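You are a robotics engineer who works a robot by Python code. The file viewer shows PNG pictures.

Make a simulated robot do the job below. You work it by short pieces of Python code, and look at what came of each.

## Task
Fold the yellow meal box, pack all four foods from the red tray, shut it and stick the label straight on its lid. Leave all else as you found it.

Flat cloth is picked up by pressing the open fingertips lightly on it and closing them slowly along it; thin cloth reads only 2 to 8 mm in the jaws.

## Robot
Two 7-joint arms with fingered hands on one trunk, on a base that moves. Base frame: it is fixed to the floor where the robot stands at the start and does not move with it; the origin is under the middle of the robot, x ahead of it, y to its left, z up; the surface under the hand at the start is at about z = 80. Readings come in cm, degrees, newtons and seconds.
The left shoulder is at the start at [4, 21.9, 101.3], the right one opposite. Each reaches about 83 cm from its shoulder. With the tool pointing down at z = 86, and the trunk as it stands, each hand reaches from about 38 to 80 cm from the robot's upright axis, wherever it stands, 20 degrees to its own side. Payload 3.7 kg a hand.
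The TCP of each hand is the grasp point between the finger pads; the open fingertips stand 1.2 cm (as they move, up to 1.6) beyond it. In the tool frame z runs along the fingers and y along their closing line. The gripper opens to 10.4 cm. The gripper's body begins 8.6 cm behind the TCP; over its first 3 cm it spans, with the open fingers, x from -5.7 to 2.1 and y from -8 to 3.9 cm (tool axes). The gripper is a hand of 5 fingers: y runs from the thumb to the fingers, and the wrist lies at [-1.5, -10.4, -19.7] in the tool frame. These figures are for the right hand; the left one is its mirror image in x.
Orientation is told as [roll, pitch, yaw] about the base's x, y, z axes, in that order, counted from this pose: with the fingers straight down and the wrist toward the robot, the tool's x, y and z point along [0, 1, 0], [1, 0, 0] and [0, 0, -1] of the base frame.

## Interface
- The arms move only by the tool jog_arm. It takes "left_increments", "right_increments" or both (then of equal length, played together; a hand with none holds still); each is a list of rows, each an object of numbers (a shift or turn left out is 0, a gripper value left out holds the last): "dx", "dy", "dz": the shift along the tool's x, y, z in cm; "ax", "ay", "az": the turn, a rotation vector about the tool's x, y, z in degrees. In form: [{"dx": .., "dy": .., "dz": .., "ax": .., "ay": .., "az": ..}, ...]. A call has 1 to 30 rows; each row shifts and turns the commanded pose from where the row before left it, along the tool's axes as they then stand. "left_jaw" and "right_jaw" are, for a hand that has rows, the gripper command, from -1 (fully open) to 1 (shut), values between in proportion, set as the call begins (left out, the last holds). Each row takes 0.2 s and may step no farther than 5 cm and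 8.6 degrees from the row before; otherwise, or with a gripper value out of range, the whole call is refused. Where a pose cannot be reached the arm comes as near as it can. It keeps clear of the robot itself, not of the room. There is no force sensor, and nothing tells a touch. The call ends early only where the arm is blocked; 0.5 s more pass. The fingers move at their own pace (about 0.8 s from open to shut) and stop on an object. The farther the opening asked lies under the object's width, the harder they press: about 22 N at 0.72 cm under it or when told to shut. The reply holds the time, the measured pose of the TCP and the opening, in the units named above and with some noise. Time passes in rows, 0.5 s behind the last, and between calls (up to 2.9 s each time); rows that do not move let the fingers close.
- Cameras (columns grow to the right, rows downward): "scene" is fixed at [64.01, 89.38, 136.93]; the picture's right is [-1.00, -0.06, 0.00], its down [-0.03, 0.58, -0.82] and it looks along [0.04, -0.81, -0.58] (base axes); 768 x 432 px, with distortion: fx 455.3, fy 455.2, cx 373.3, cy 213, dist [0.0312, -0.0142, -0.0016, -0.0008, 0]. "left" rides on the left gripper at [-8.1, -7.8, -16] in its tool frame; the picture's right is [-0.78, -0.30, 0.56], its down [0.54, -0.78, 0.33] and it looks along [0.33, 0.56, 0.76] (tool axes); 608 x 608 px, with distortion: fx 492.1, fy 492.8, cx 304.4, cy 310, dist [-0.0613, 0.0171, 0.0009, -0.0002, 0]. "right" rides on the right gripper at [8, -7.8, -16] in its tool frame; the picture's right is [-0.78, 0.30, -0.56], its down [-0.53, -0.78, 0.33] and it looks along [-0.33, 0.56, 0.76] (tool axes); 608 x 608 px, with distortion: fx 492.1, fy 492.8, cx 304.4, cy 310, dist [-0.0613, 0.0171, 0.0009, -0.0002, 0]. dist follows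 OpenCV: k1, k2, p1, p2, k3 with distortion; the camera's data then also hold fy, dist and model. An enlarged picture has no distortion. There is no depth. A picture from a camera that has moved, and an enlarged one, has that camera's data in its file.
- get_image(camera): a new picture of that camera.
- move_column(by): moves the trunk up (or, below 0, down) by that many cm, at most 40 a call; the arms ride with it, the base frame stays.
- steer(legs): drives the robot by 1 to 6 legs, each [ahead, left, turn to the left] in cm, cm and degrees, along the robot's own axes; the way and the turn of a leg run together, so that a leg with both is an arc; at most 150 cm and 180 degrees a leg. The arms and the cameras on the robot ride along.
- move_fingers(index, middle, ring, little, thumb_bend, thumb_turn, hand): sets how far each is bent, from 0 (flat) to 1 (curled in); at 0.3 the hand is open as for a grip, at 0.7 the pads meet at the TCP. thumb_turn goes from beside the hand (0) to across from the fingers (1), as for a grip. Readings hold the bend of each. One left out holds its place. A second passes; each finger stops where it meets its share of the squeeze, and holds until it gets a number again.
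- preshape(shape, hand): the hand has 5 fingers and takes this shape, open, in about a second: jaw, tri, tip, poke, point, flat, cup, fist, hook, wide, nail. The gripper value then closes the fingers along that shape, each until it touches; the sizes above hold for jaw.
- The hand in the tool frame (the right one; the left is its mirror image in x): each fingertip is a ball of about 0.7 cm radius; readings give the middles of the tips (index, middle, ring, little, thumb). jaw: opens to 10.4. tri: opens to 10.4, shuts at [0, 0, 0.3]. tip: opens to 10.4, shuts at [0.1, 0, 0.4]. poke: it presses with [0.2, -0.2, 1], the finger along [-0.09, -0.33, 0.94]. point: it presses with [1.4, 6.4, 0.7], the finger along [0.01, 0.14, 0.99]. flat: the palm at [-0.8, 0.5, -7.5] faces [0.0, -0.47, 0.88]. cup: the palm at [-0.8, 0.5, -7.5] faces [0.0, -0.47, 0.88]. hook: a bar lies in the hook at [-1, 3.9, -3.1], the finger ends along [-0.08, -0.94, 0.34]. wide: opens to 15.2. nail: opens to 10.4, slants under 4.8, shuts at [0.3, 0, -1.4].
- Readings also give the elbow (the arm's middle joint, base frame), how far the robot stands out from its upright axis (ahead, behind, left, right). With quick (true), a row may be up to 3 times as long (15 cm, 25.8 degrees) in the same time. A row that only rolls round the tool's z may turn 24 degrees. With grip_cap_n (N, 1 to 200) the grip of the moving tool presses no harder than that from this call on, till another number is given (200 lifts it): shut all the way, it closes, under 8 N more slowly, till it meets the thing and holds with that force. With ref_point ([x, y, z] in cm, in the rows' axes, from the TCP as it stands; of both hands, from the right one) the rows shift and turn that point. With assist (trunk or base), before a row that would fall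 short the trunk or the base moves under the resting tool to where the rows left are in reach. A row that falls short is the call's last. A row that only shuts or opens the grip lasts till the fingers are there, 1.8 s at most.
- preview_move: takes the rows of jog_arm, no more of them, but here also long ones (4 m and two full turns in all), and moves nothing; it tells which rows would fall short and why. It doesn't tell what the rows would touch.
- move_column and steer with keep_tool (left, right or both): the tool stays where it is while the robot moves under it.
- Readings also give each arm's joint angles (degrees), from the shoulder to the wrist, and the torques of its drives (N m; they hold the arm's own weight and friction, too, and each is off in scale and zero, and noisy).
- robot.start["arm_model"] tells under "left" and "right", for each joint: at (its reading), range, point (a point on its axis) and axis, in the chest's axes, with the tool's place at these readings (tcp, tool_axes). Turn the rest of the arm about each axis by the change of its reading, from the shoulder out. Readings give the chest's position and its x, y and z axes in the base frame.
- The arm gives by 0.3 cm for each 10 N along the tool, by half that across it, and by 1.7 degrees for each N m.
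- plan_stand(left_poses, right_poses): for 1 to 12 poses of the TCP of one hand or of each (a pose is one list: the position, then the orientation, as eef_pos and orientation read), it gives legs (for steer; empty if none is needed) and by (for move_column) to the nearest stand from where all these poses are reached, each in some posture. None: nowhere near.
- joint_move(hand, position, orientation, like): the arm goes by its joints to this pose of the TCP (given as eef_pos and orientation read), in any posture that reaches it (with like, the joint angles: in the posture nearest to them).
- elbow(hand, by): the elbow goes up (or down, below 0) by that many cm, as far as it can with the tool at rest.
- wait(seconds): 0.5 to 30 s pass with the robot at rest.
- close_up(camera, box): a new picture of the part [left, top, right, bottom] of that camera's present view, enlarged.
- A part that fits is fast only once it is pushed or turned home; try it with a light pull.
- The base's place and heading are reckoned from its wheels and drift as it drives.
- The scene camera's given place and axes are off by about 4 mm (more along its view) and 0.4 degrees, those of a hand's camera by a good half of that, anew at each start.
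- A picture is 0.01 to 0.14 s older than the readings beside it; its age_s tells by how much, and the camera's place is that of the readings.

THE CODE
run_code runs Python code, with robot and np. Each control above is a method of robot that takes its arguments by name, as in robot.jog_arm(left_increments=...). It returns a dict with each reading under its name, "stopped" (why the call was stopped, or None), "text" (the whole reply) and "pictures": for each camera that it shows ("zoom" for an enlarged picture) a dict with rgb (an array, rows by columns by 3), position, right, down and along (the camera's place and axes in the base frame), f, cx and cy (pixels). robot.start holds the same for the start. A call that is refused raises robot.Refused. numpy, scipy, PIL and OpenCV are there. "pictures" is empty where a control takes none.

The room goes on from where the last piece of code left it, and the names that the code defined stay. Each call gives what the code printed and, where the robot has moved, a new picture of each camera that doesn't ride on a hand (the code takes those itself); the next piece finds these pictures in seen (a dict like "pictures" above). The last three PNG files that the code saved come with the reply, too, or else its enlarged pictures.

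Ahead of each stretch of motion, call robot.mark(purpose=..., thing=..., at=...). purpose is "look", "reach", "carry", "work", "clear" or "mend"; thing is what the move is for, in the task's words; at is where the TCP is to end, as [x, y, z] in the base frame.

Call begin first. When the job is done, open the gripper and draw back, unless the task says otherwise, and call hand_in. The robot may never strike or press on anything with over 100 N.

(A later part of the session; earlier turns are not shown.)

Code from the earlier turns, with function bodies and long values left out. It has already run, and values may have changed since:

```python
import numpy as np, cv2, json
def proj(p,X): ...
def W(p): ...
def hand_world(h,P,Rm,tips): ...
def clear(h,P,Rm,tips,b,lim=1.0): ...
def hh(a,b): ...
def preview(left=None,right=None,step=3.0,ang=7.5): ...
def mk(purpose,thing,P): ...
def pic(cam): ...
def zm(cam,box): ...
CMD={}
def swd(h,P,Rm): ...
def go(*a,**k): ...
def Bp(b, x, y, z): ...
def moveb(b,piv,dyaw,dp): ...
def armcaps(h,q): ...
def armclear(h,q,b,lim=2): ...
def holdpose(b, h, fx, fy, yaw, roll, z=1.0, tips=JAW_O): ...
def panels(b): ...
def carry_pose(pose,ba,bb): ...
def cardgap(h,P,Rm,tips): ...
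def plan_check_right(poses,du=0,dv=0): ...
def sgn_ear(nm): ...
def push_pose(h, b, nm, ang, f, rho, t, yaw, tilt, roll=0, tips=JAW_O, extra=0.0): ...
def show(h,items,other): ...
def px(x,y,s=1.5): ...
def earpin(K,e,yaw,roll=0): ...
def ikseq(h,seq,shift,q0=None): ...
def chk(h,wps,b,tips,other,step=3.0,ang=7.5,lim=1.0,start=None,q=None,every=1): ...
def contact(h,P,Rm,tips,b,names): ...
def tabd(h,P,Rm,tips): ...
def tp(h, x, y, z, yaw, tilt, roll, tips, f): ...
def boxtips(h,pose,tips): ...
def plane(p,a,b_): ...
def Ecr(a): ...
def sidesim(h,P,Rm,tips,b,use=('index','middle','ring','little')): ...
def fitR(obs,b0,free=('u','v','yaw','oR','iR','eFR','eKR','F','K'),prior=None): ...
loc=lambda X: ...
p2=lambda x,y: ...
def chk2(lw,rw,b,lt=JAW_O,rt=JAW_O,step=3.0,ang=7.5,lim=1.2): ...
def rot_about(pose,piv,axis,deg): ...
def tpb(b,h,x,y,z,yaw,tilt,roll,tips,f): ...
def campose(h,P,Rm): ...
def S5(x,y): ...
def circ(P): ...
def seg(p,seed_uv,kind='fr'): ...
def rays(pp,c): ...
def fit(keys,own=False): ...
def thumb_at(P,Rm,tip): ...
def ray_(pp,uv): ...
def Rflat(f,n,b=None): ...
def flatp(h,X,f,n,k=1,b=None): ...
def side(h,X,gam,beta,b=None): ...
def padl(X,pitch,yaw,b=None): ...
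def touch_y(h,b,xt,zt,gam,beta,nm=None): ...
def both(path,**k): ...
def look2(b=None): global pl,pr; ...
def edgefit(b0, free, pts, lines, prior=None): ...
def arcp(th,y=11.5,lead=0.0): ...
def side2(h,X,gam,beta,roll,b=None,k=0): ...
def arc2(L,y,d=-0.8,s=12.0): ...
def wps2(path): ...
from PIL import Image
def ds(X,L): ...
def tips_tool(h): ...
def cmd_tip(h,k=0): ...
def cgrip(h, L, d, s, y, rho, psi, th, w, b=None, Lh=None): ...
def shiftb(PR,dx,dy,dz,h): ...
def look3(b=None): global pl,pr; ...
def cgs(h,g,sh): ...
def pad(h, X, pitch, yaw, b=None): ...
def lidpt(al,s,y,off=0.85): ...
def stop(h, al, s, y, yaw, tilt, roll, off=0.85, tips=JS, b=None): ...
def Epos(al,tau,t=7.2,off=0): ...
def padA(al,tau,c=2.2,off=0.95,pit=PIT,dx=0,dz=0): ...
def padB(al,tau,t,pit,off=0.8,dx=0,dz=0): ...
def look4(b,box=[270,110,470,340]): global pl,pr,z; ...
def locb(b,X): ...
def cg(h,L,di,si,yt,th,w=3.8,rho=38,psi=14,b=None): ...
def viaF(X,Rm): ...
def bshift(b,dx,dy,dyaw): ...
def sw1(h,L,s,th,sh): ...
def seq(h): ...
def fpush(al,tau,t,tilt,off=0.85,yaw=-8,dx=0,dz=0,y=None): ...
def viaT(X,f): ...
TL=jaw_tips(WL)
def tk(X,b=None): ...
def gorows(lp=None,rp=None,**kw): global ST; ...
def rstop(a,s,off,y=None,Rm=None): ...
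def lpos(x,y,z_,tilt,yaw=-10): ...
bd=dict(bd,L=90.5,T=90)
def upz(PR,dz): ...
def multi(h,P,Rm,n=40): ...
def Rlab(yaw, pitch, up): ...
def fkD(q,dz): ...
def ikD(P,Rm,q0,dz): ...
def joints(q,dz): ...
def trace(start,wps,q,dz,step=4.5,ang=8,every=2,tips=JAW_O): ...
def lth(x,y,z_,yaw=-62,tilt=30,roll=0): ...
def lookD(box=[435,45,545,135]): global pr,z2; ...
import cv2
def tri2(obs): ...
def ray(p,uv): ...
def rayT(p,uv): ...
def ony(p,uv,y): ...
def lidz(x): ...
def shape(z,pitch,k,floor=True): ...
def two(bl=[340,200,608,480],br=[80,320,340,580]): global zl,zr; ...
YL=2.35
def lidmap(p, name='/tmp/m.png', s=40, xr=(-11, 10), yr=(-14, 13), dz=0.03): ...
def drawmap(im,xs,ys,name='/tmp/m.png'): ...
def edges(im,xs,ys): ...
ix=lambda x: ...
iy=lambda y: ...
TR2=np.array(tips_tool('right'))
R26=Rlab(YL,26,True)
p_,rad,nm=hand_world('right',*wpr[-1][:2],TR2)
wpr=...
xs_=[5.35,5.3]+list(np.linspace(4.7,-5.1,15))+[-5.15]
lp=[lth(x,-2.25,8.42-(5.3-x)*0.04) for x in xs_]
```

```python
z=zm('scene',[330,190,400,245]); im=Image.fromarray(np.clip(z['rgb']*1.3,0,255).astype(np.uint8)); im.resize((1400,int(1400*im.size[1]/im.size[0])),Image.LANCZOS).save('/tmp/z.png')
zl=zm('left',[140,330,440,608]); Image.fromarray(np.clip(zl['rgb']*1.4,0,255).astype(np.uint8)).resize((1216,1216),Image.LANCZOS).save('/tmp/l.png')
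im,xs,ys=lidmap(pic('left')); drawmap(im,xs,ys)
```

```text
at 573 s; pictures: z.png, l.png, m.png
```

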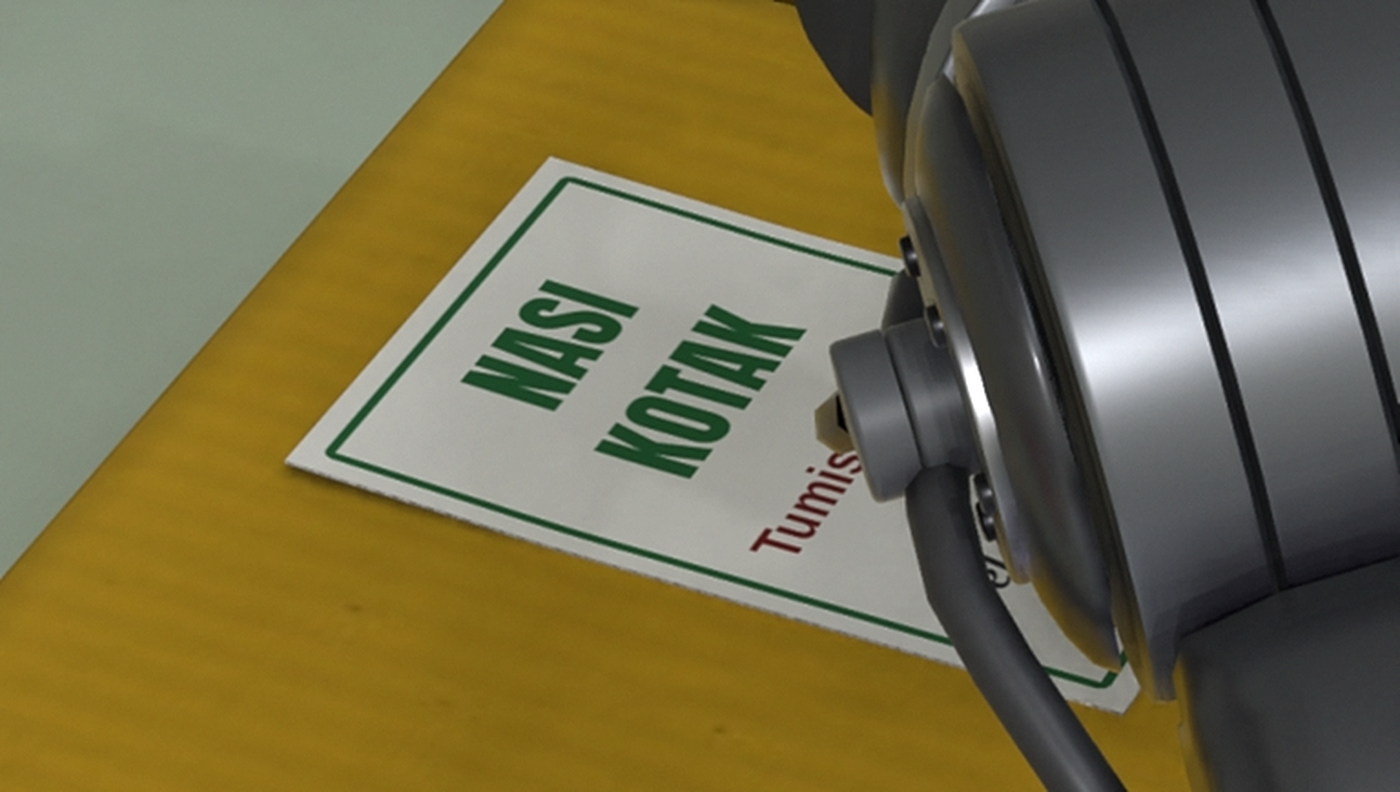

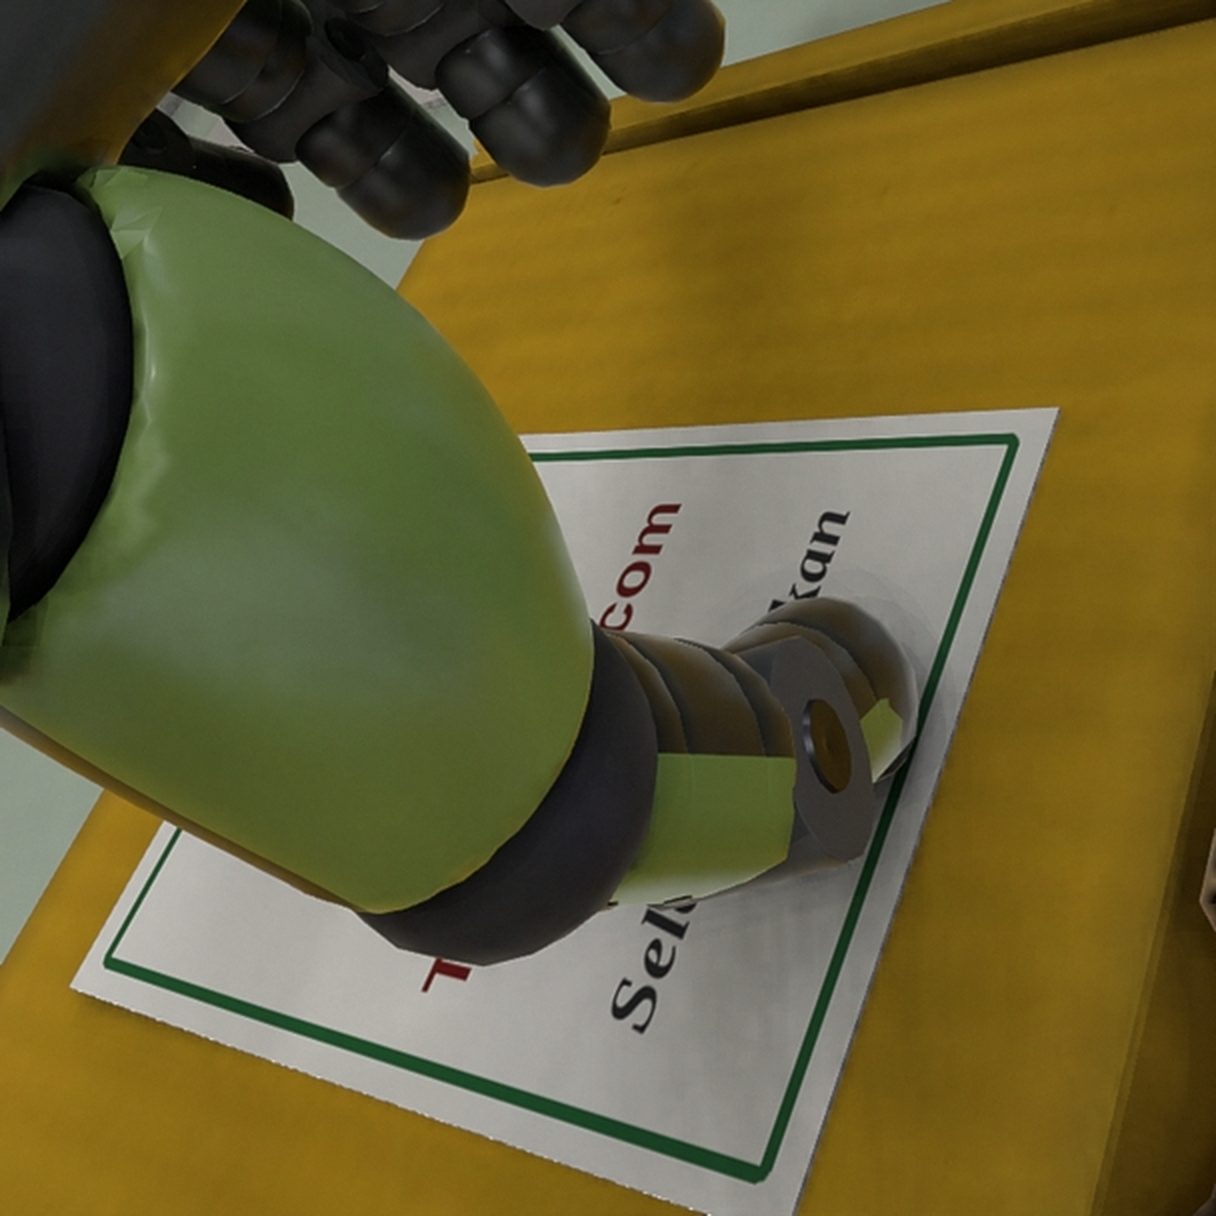

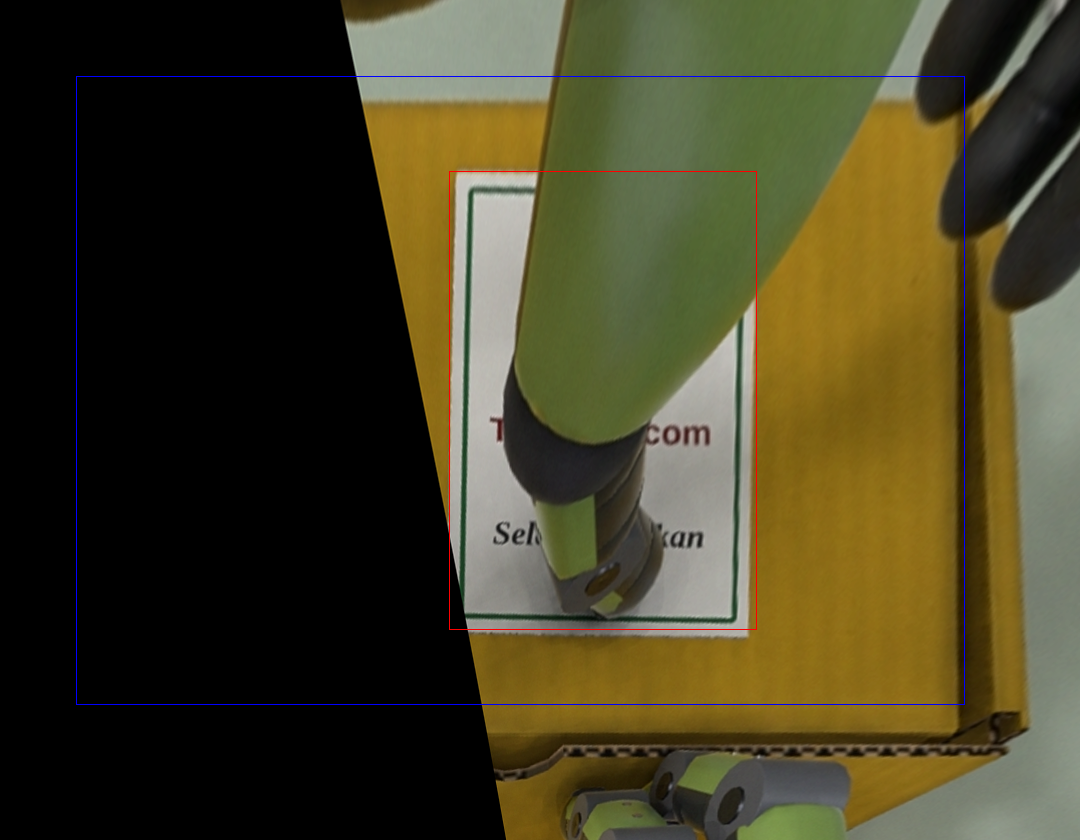

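```python
za=zm('scene',[332,212,372,236]); im=Image.fromarray(np.clip(za['rgb']*1.3,0,255).astype(np.uint8)); im.resize((1400,int(1400*im.size[1]/im.size[0])),Image.LANCZOS).save('/tmp/z.png')
zb=zm('left',[135,510,235,608]); Image.fromarray(np.clip(zb['rgb']*1.4,0,255).astype(np.uint8)).resize((1216,1216),Image.LANCZOS).save('/tmp/l.png')
print(za['rgb'].shape)
```

```text
(435, 768, 3)
at 573 s; pictures: z.png, l.png
```

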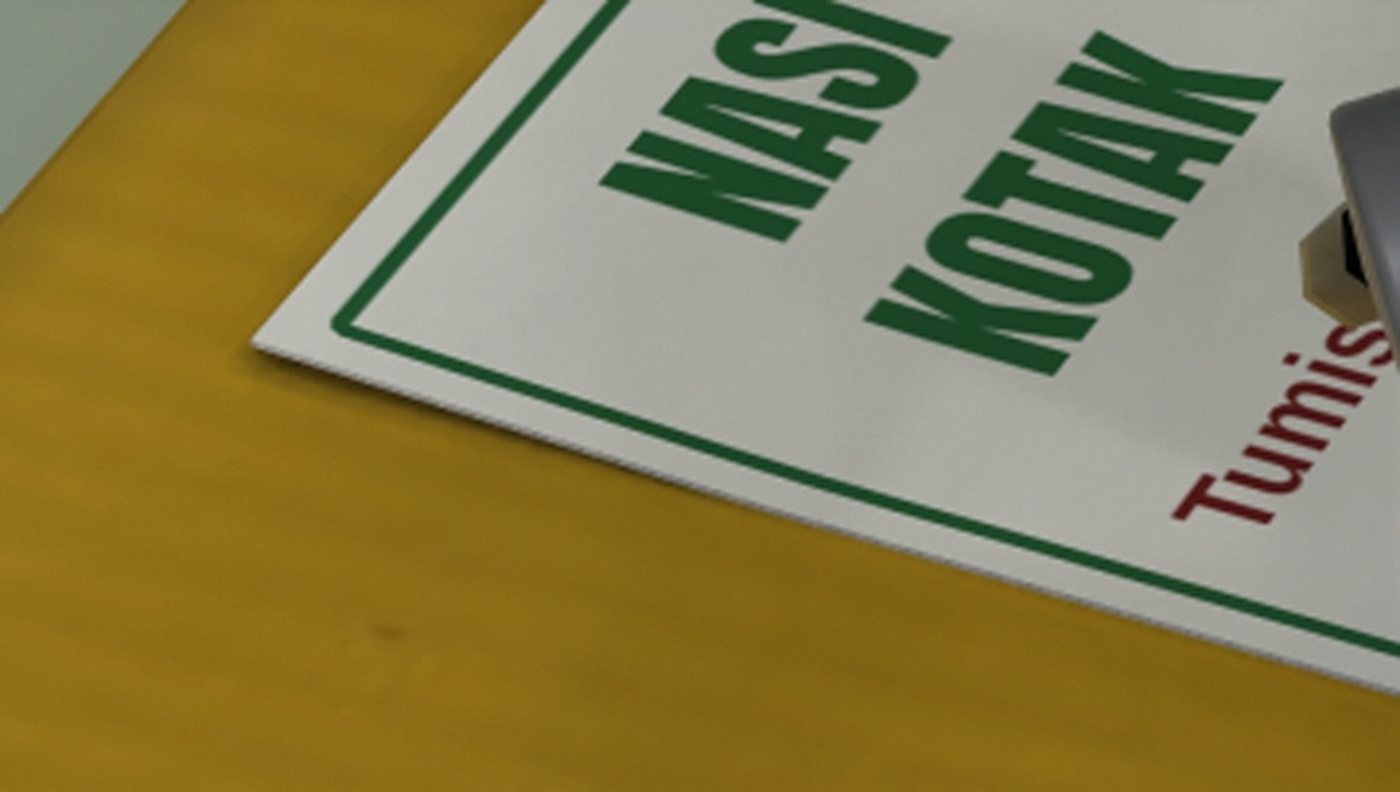

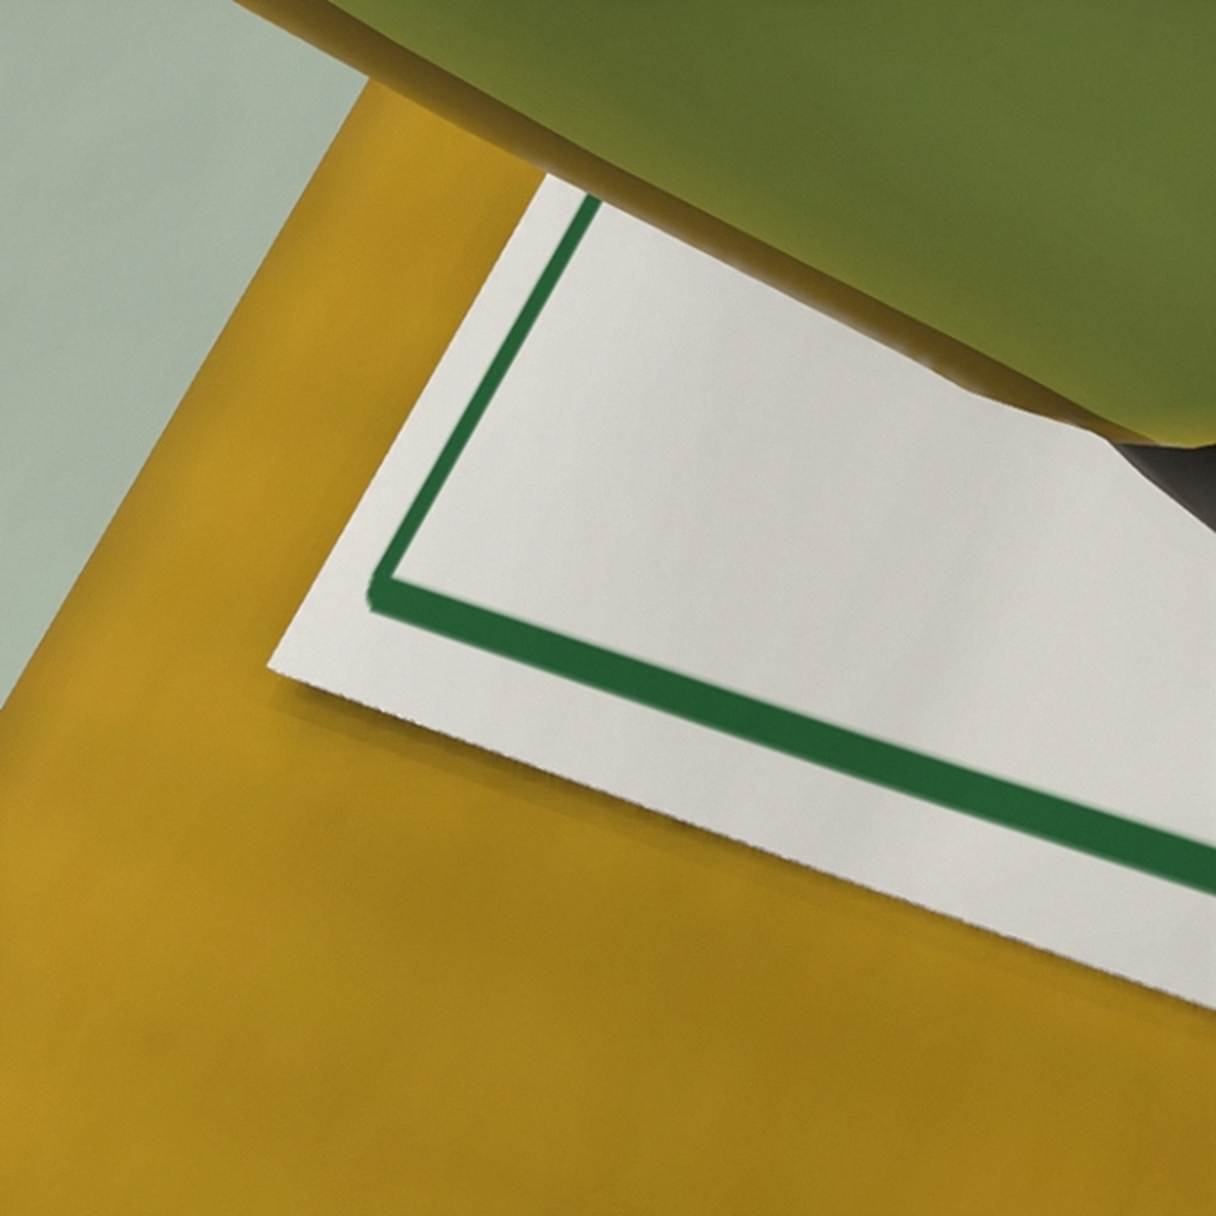

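```python
mk('clear','label',lth(-4.6,-2.25,10.3)[0])
gorows([lth(-5.15,-2.25,8.7),lth(-5.0,-2.25,9.6),lth(-4.6,-2.25,10.3)])
def corner():
    global za,zb
    za=zm('scene',[330,190,400,245]); im=Image.fromarray(np.clip(za['rgb']*1.3,0,255).astype(np.uint8)); im.resize((1400,int(1400*im.size[1]/im.size[0])),Image.LANCZOS).save('/tmp/z.png')
    zb=zm('left',[120,330,440,608]); Image.fromarray(np.clip(zb['rgb']*1.4,0,255).astype(np.uint8)).resize((1216,1216),Image.LANCZOS).save('/tmp/l.png')
corner()
```

```text
t 574.6 stopped None
left P [51.04 43.33 92.37] ytr [-58.9  30.    0. ] err [0.02 0.05 0.08] [-0. -0.  0.] w 5.54 q [ 58  22 -30  95  71 -67 -13] tau [14.78, 0.53, 5.2, 4.1, 0.06, 1.11, 0.1]
   tips [[52.18, 40.3, 93.7], [53.55, 41.21, 93.74], [55.02, 42.2, 94.12], [55.91, 43.38, 95.13], [49.5, 45.82, 90.3]] bend [0.49, 0.5, 0.49, 0.5, 0.48, 1.0]
right P [43.49 44.63 84.71] ytr [ 2.3 64.1  0. ] err [ 0.15 -0.01  0.06] [ 0.  -0.1 -0.1] w 1.06 q [  52   15  -87  117  132   94 -100] tau [8.29, -2.3, 4.79, 2.01, -0.83, -0.7, -0.03]
   tips [[44.73, 45.39, 86.19], [44.78, 43.58, 86.32], [37.64, 41.94, 87.13], [37.12, 40.68, 87.41], [43.53, 44.59, 84.12]] bend [0.6, 0.6, 1.0, 1.0, 0.72, 1.0]
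at 575 s; pictures: scene, z.png, l.png
```

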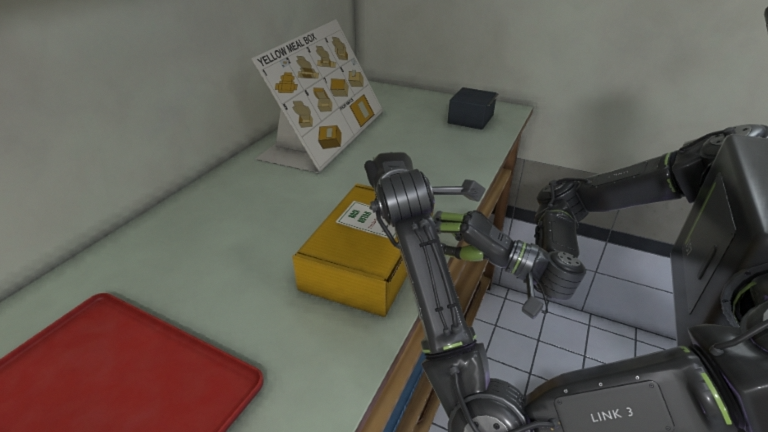

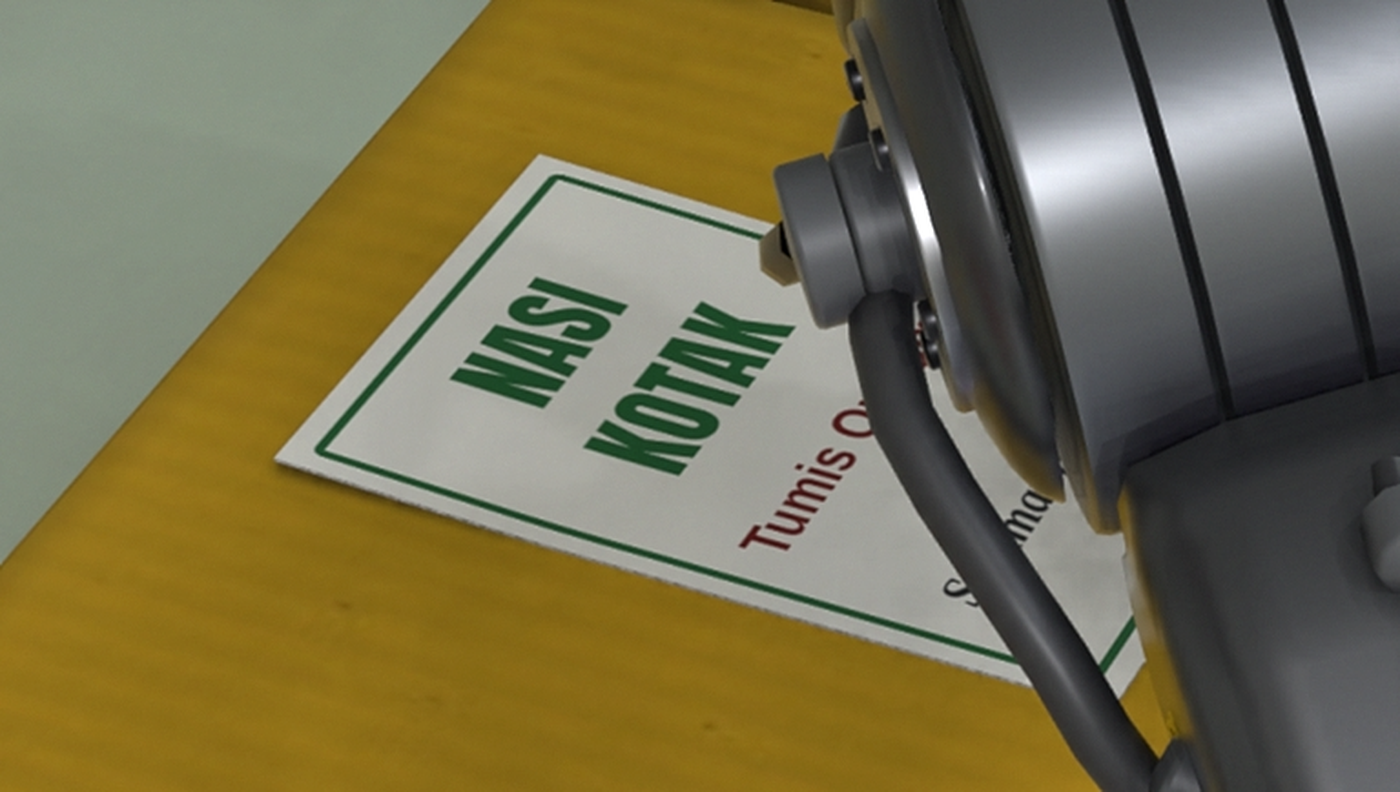

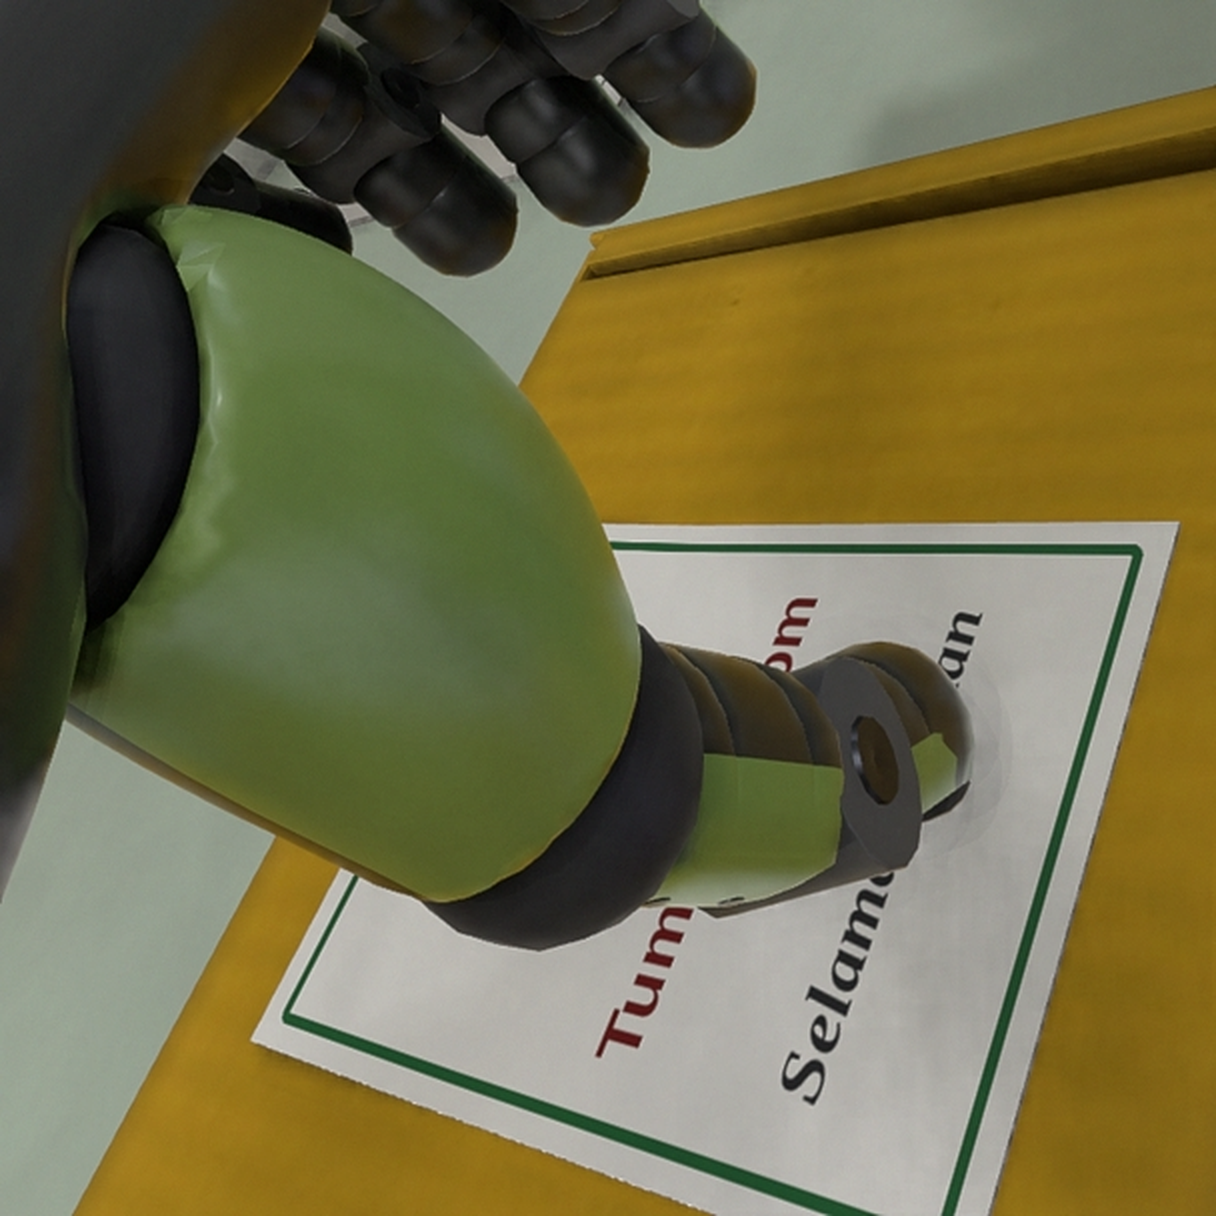

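```python
def edgeprof(p,x0,x1,y,zf,feat,n=24,rng=0.5):
    out=[]
    f=p['rgb'].astype(np.float32); F=feat(f)
    for x in np.linspace(x0,x1,n):
        zs=np.linspace(zf(x)+rng,zf(x)-rng,101); P=np.array([W(Bp(bd,x,y,z_)) for z_ in zs]); uv=proj(p,P).astype(np.float32)
        v=cv2.remap(F,uv[:,0][None],uv[:,1][None],cv2.INTER_LINEAR)[0]; g=np.convolve(np.diff(v),np.ones(5)/5,'same')
        k=np.argmin(g); w=np.clip(-g[max(k-5,0):k+6],0,None); zz=(zs[:-1]+zs[1:])[max(k-5,0):k+6]/2
        out.append((x,(w*zz).sum()/(w.sum()+1e-9),g[k]))
    return np.array(out)
za=zm('scene',[330,190,400,245])
E=edgeprof(za,5.5,-4,1.65,lidz,lambda f:f[...,2]); print(np.c_[E[:,0],E[:,1],E[:,1]-lidz(E[:,0]),E[:,2]].round(2))
zc=zm('scene',[285,235,405,305]); im=Image.fromarray(np.clip(zc['rgb']*1.3,0,255).astype(np.uint8)); im.resize((1536,int(1536*im.size[1]/im.size[0])),Image.LANCZOS).save('/tmp/z.png')
```

```text
[[  5.5    8.07   0.15 -12.02]
 [  5.09   8.04   0.13 -12.1 ]
 [  4.67   7.99   0.1  -14.27]
 [  4.26   7.96   0.08 -12.82]
 [  3.85   8.34   0.47 -14.16]
 [  3.43   8.32   0.46 -16.71]
 [  3.02   8.29   0.44 -15.89]
 [  2.61   8.26   0.42 -14.02]
 [  2.2    8.23   0.4  -13.85]
 [  1.78   8.21   0.39 -14.14]
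 [  1.37   8.19   0.38 -13.25]
 [  0.96   8.17   0.38 -15.9 ]
 [  0.54   8.16   0.38 -14.44]
 [  0.13   8.14   0.37 -16.37]
 [ -0.28   8.12   0.37 -14.39]
 [ -0.7    8.11   0.36 -14.16]
 [ -1.11   8.09   0.36 -14.13]
 [ -1.52   8.07   0.35 -13.31]
 [ -1.93   8.06   0.35 -16.17]
 [ -2.35   8.04   0.34 -13.77]
 [ -2.76   8.03   0.34 -16.05]
 [ -3.17   8.01   0.33 -15.45]
 [ -3.59   7.99   0.33 -14.72]
 [ -4.     7.97   0.32 -16.86]]
at 575 s; pictures: z.png
```

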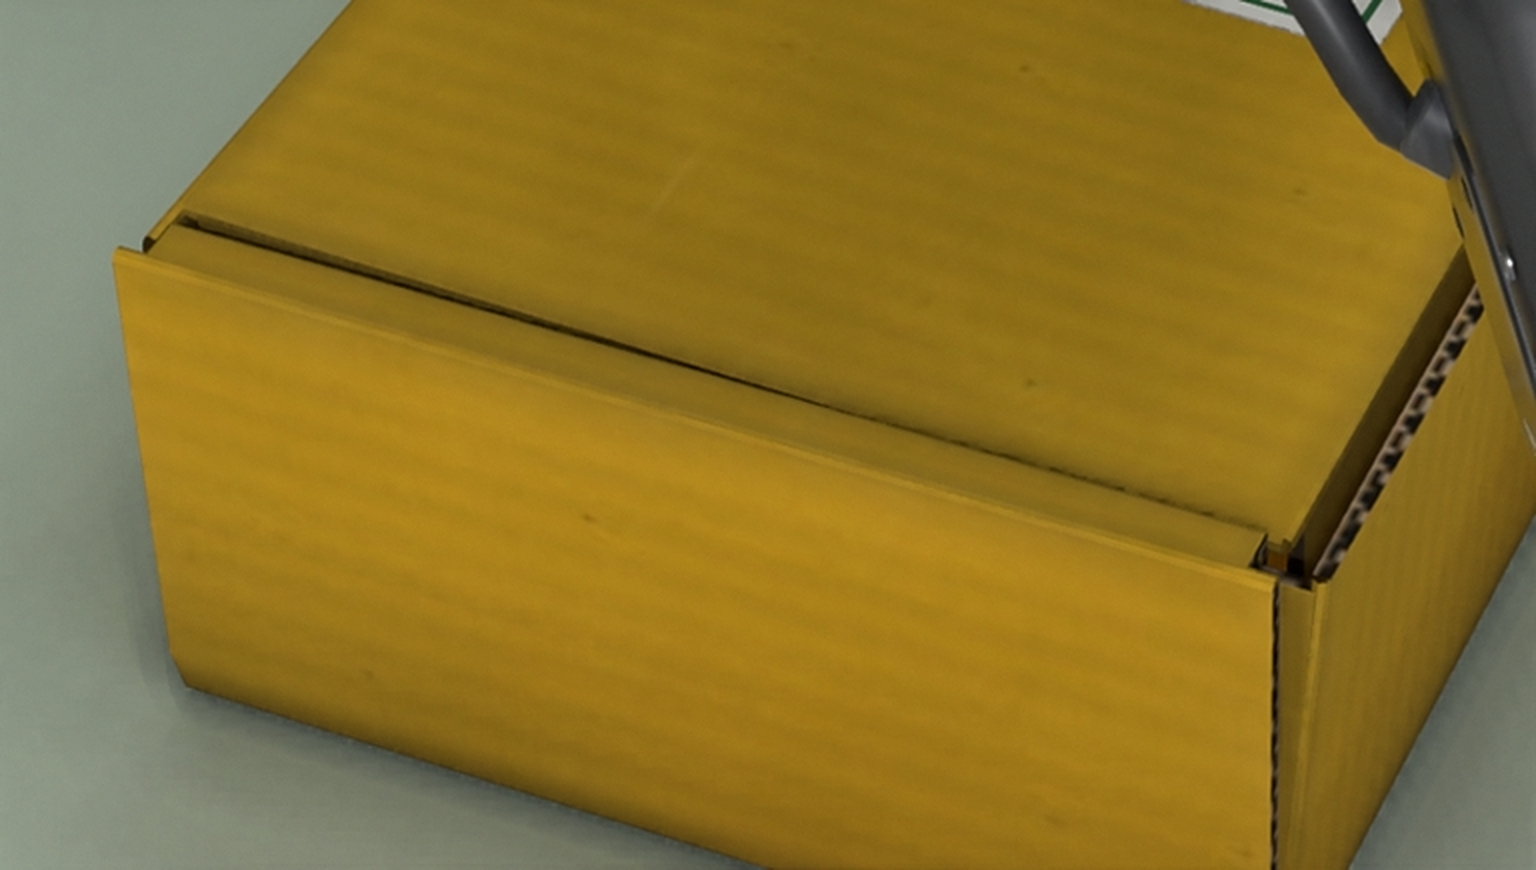

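```python
lp=[lth(-2.6,-2.25,10.6),lth(0.2,-2.25,10.7),lth(2.8,-2.25,10.4),lth(4.2,-2.25,9.7),lth(4.55,-2.25,9.0),lth(4.6,-2.25,8.5),lth(4.6,-2.25,8.1),lth(4.6,-2.25,7.9)]
mk('work','label',lp[-1][0])
gorows(lp)
zb=zm('left',[260,350,560,608]); Image.fromarray(np.clip(zb['rgb']*1.4,0,255).astype(np.uint8)).resize((1216,1216),Image.LANCZOS).save('/tmp/l.png')
za=zm('scene',[330,190,420,250]); im=Image.fromarray(np.clip(za['rgb']*1.3,0,255).astype(np.uint8)); im.resize((1400,int(1400*im.size[1]/im.size[0])),Image.LANCZOS).save('/tmp/z.png')
```

```text
t 576.7 stopped None
left P [60.14 43.99 90.78] ytr [-58.7  30.    0.1] err [-0.06  0.22  0.89] [ 0.  -0.1  0.2] w 5.23 q [ 66  14 -30  67  76 -64 -32] tau [10.83, -0.89, -0.04, 2.2, -0.51, -0.13, -0.12]
   tips [[61.29, 40.96, 92.11], [62.66, 41.88, 92.15], [64.13, 42.87, 92.53], [65.01, 44.05, 93.54], [58.64, 46.26, 89.08]] bend [0.49, 0.5, 0.49, 0.5, 0.5, 1.0]
right P [43.32 44.72 84.75] ytr [ 2.4 64.1  0. ] err [-0.02  0.08  0.1 ] [ 0.  -0.1  0. ] w 1.05 q [  52   15  -87  117  132   94 -100] tau [8.63, -1.68, 4.76, 2.39, -0.96, -0.53, -0.09]
   tips [[44.54, 45.36, 86.38], [44.62, 43.68, 86.36], [37.47, 42.02, 87.18], [36.96, 40.76, 87.45], [43.36, 44.68, 84.16]] bend [0.6, 0.6, 1.0, 1.0, 0.72, 1.0]
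at 577 s; pictures: scene, l.png, z.png
```

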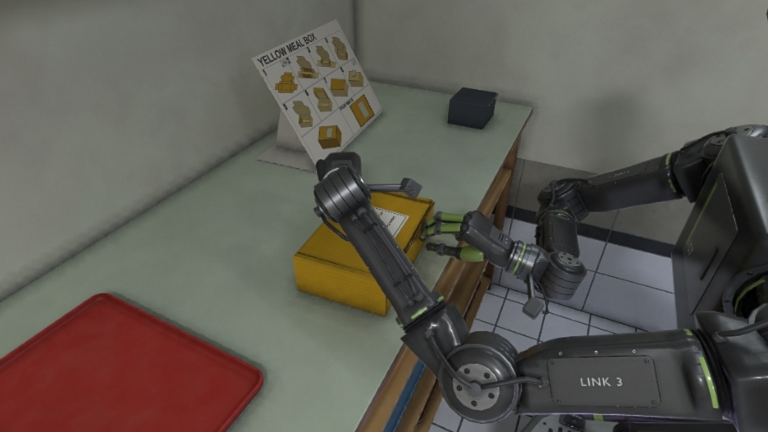

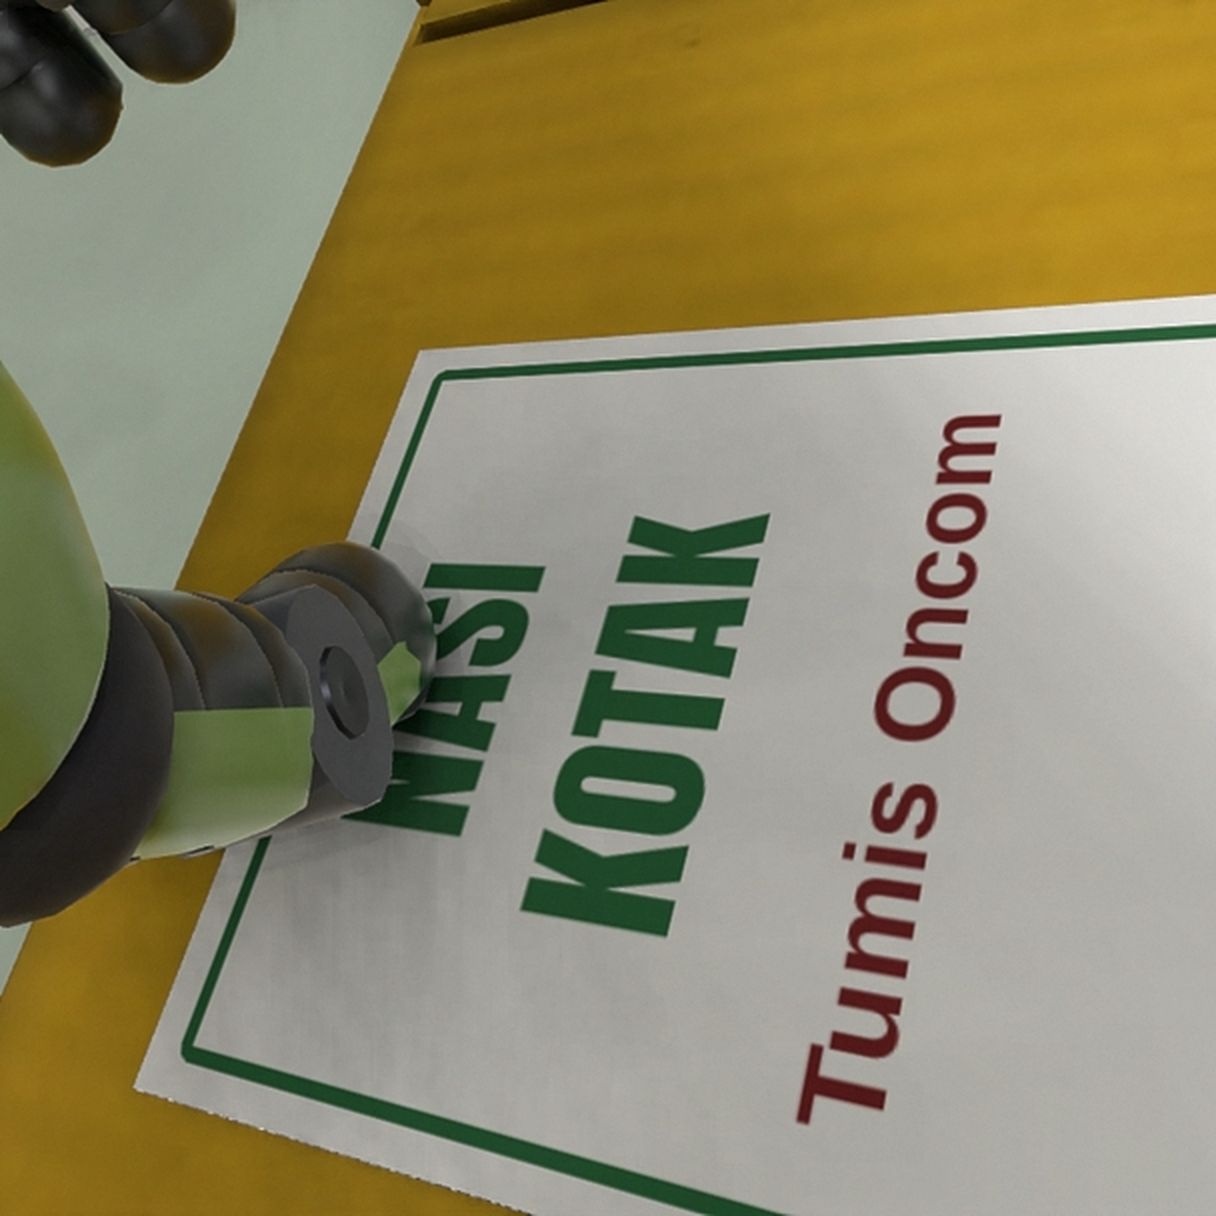

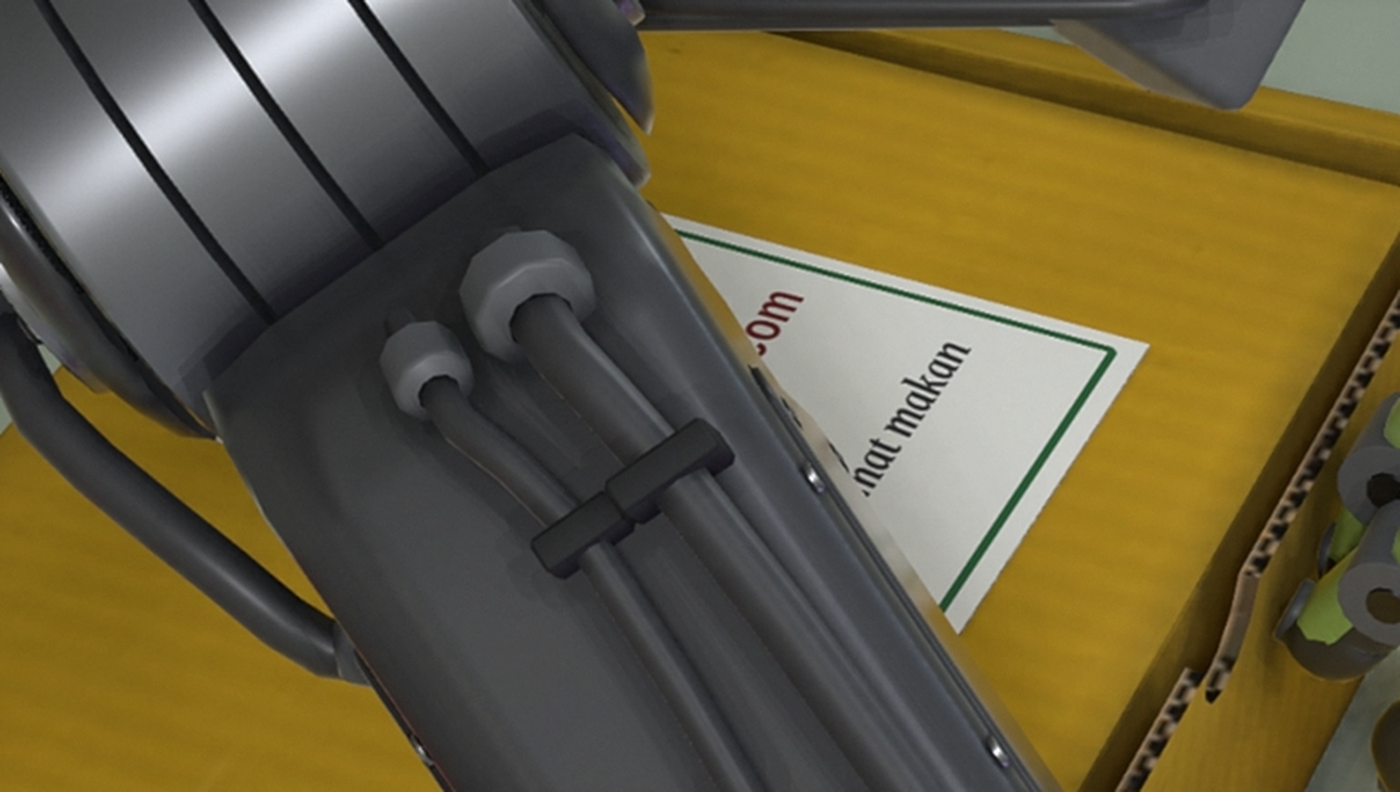

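```python
zb0=zm('left',[260,520,360,608])
lp=[lth(4.6,-2.25,7.9),lth(4.6,-2.25,7.9),lth(4.6,-2.25,8.5),lth(4.55,-2.25,9.2),lth(4.3,-2.0,10.2)]
mk('clear','label',lp[-1][0])
gorows(lp)
zb=zm('left',[260,350,560,608]); Image.fromarray(np.clip(zb['rgb']*1.4,0,255).astype(np.uint8)).resize((1216,1216),Image.LANCZOS).save('/tmp/l.png')
zb1=zm('left',[270,520,370,608]); Image.fromarray(np.clip(np.hstack([zb0['rgb'],zb1['rgb']])*1.4,0,255).astype(np.uint8)).save('/tmp/l2.png')
za=zm('scene',[330,190,420,250]); im=Image.fromarray(np.clip(za['rgb']*1.3,0,255).astype(np.uint8)); im.resize((1400,int(1400*im.size[1]/im.size[0])),Image.LANCZOS).save('/tmp/z.png')
```

```text
t 578.2 stopped None
left P [59.96 43.98 92.22] ytr [-58.9  30.    0. ] err [ 0.07 -0.03  0.03] [-0. -0.  0.] w 5.74 q [ 67  15 -30  68  76 -65 -31] tau [16.82, -0.18, 4.15, 5.3, 0.33, 1.04, 0.08]
   tips [[61.1, 40.95, 93.55], [62.48, 41.86, 93.59], [63.95, 42.85, 93.96], [64.84, 44.03, 94.98], [58.48, 46.64, 90.08]] bend [0.49, 0.5, 0.49, 0.5, 0.46, 1.0]
right P [43.38 44.7  84.79] ytr [ 2.4 64.1  0. ] err [0.03 0.06 0.14] [ 0.  -0.1  0. ] w 1.15 q [  52   15  -87  117  132   94 -100] tau [8.72, -2.66, 4.92, 2.3, -0.9, -0.63, -0.08]
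   tips [[44.62, 45.31, 86.52], [44.67, 43.65, 86.4], [37.53, 41.99, 87.21], [37.01, 40.74, 87.49], [43.41, 44.65, 84.2]] bend [0.59, 0.6, 1.0, 1.0, 0.72, 1.0]
at 578 s; pictures: scene, l.png, l2.png, z.png
```

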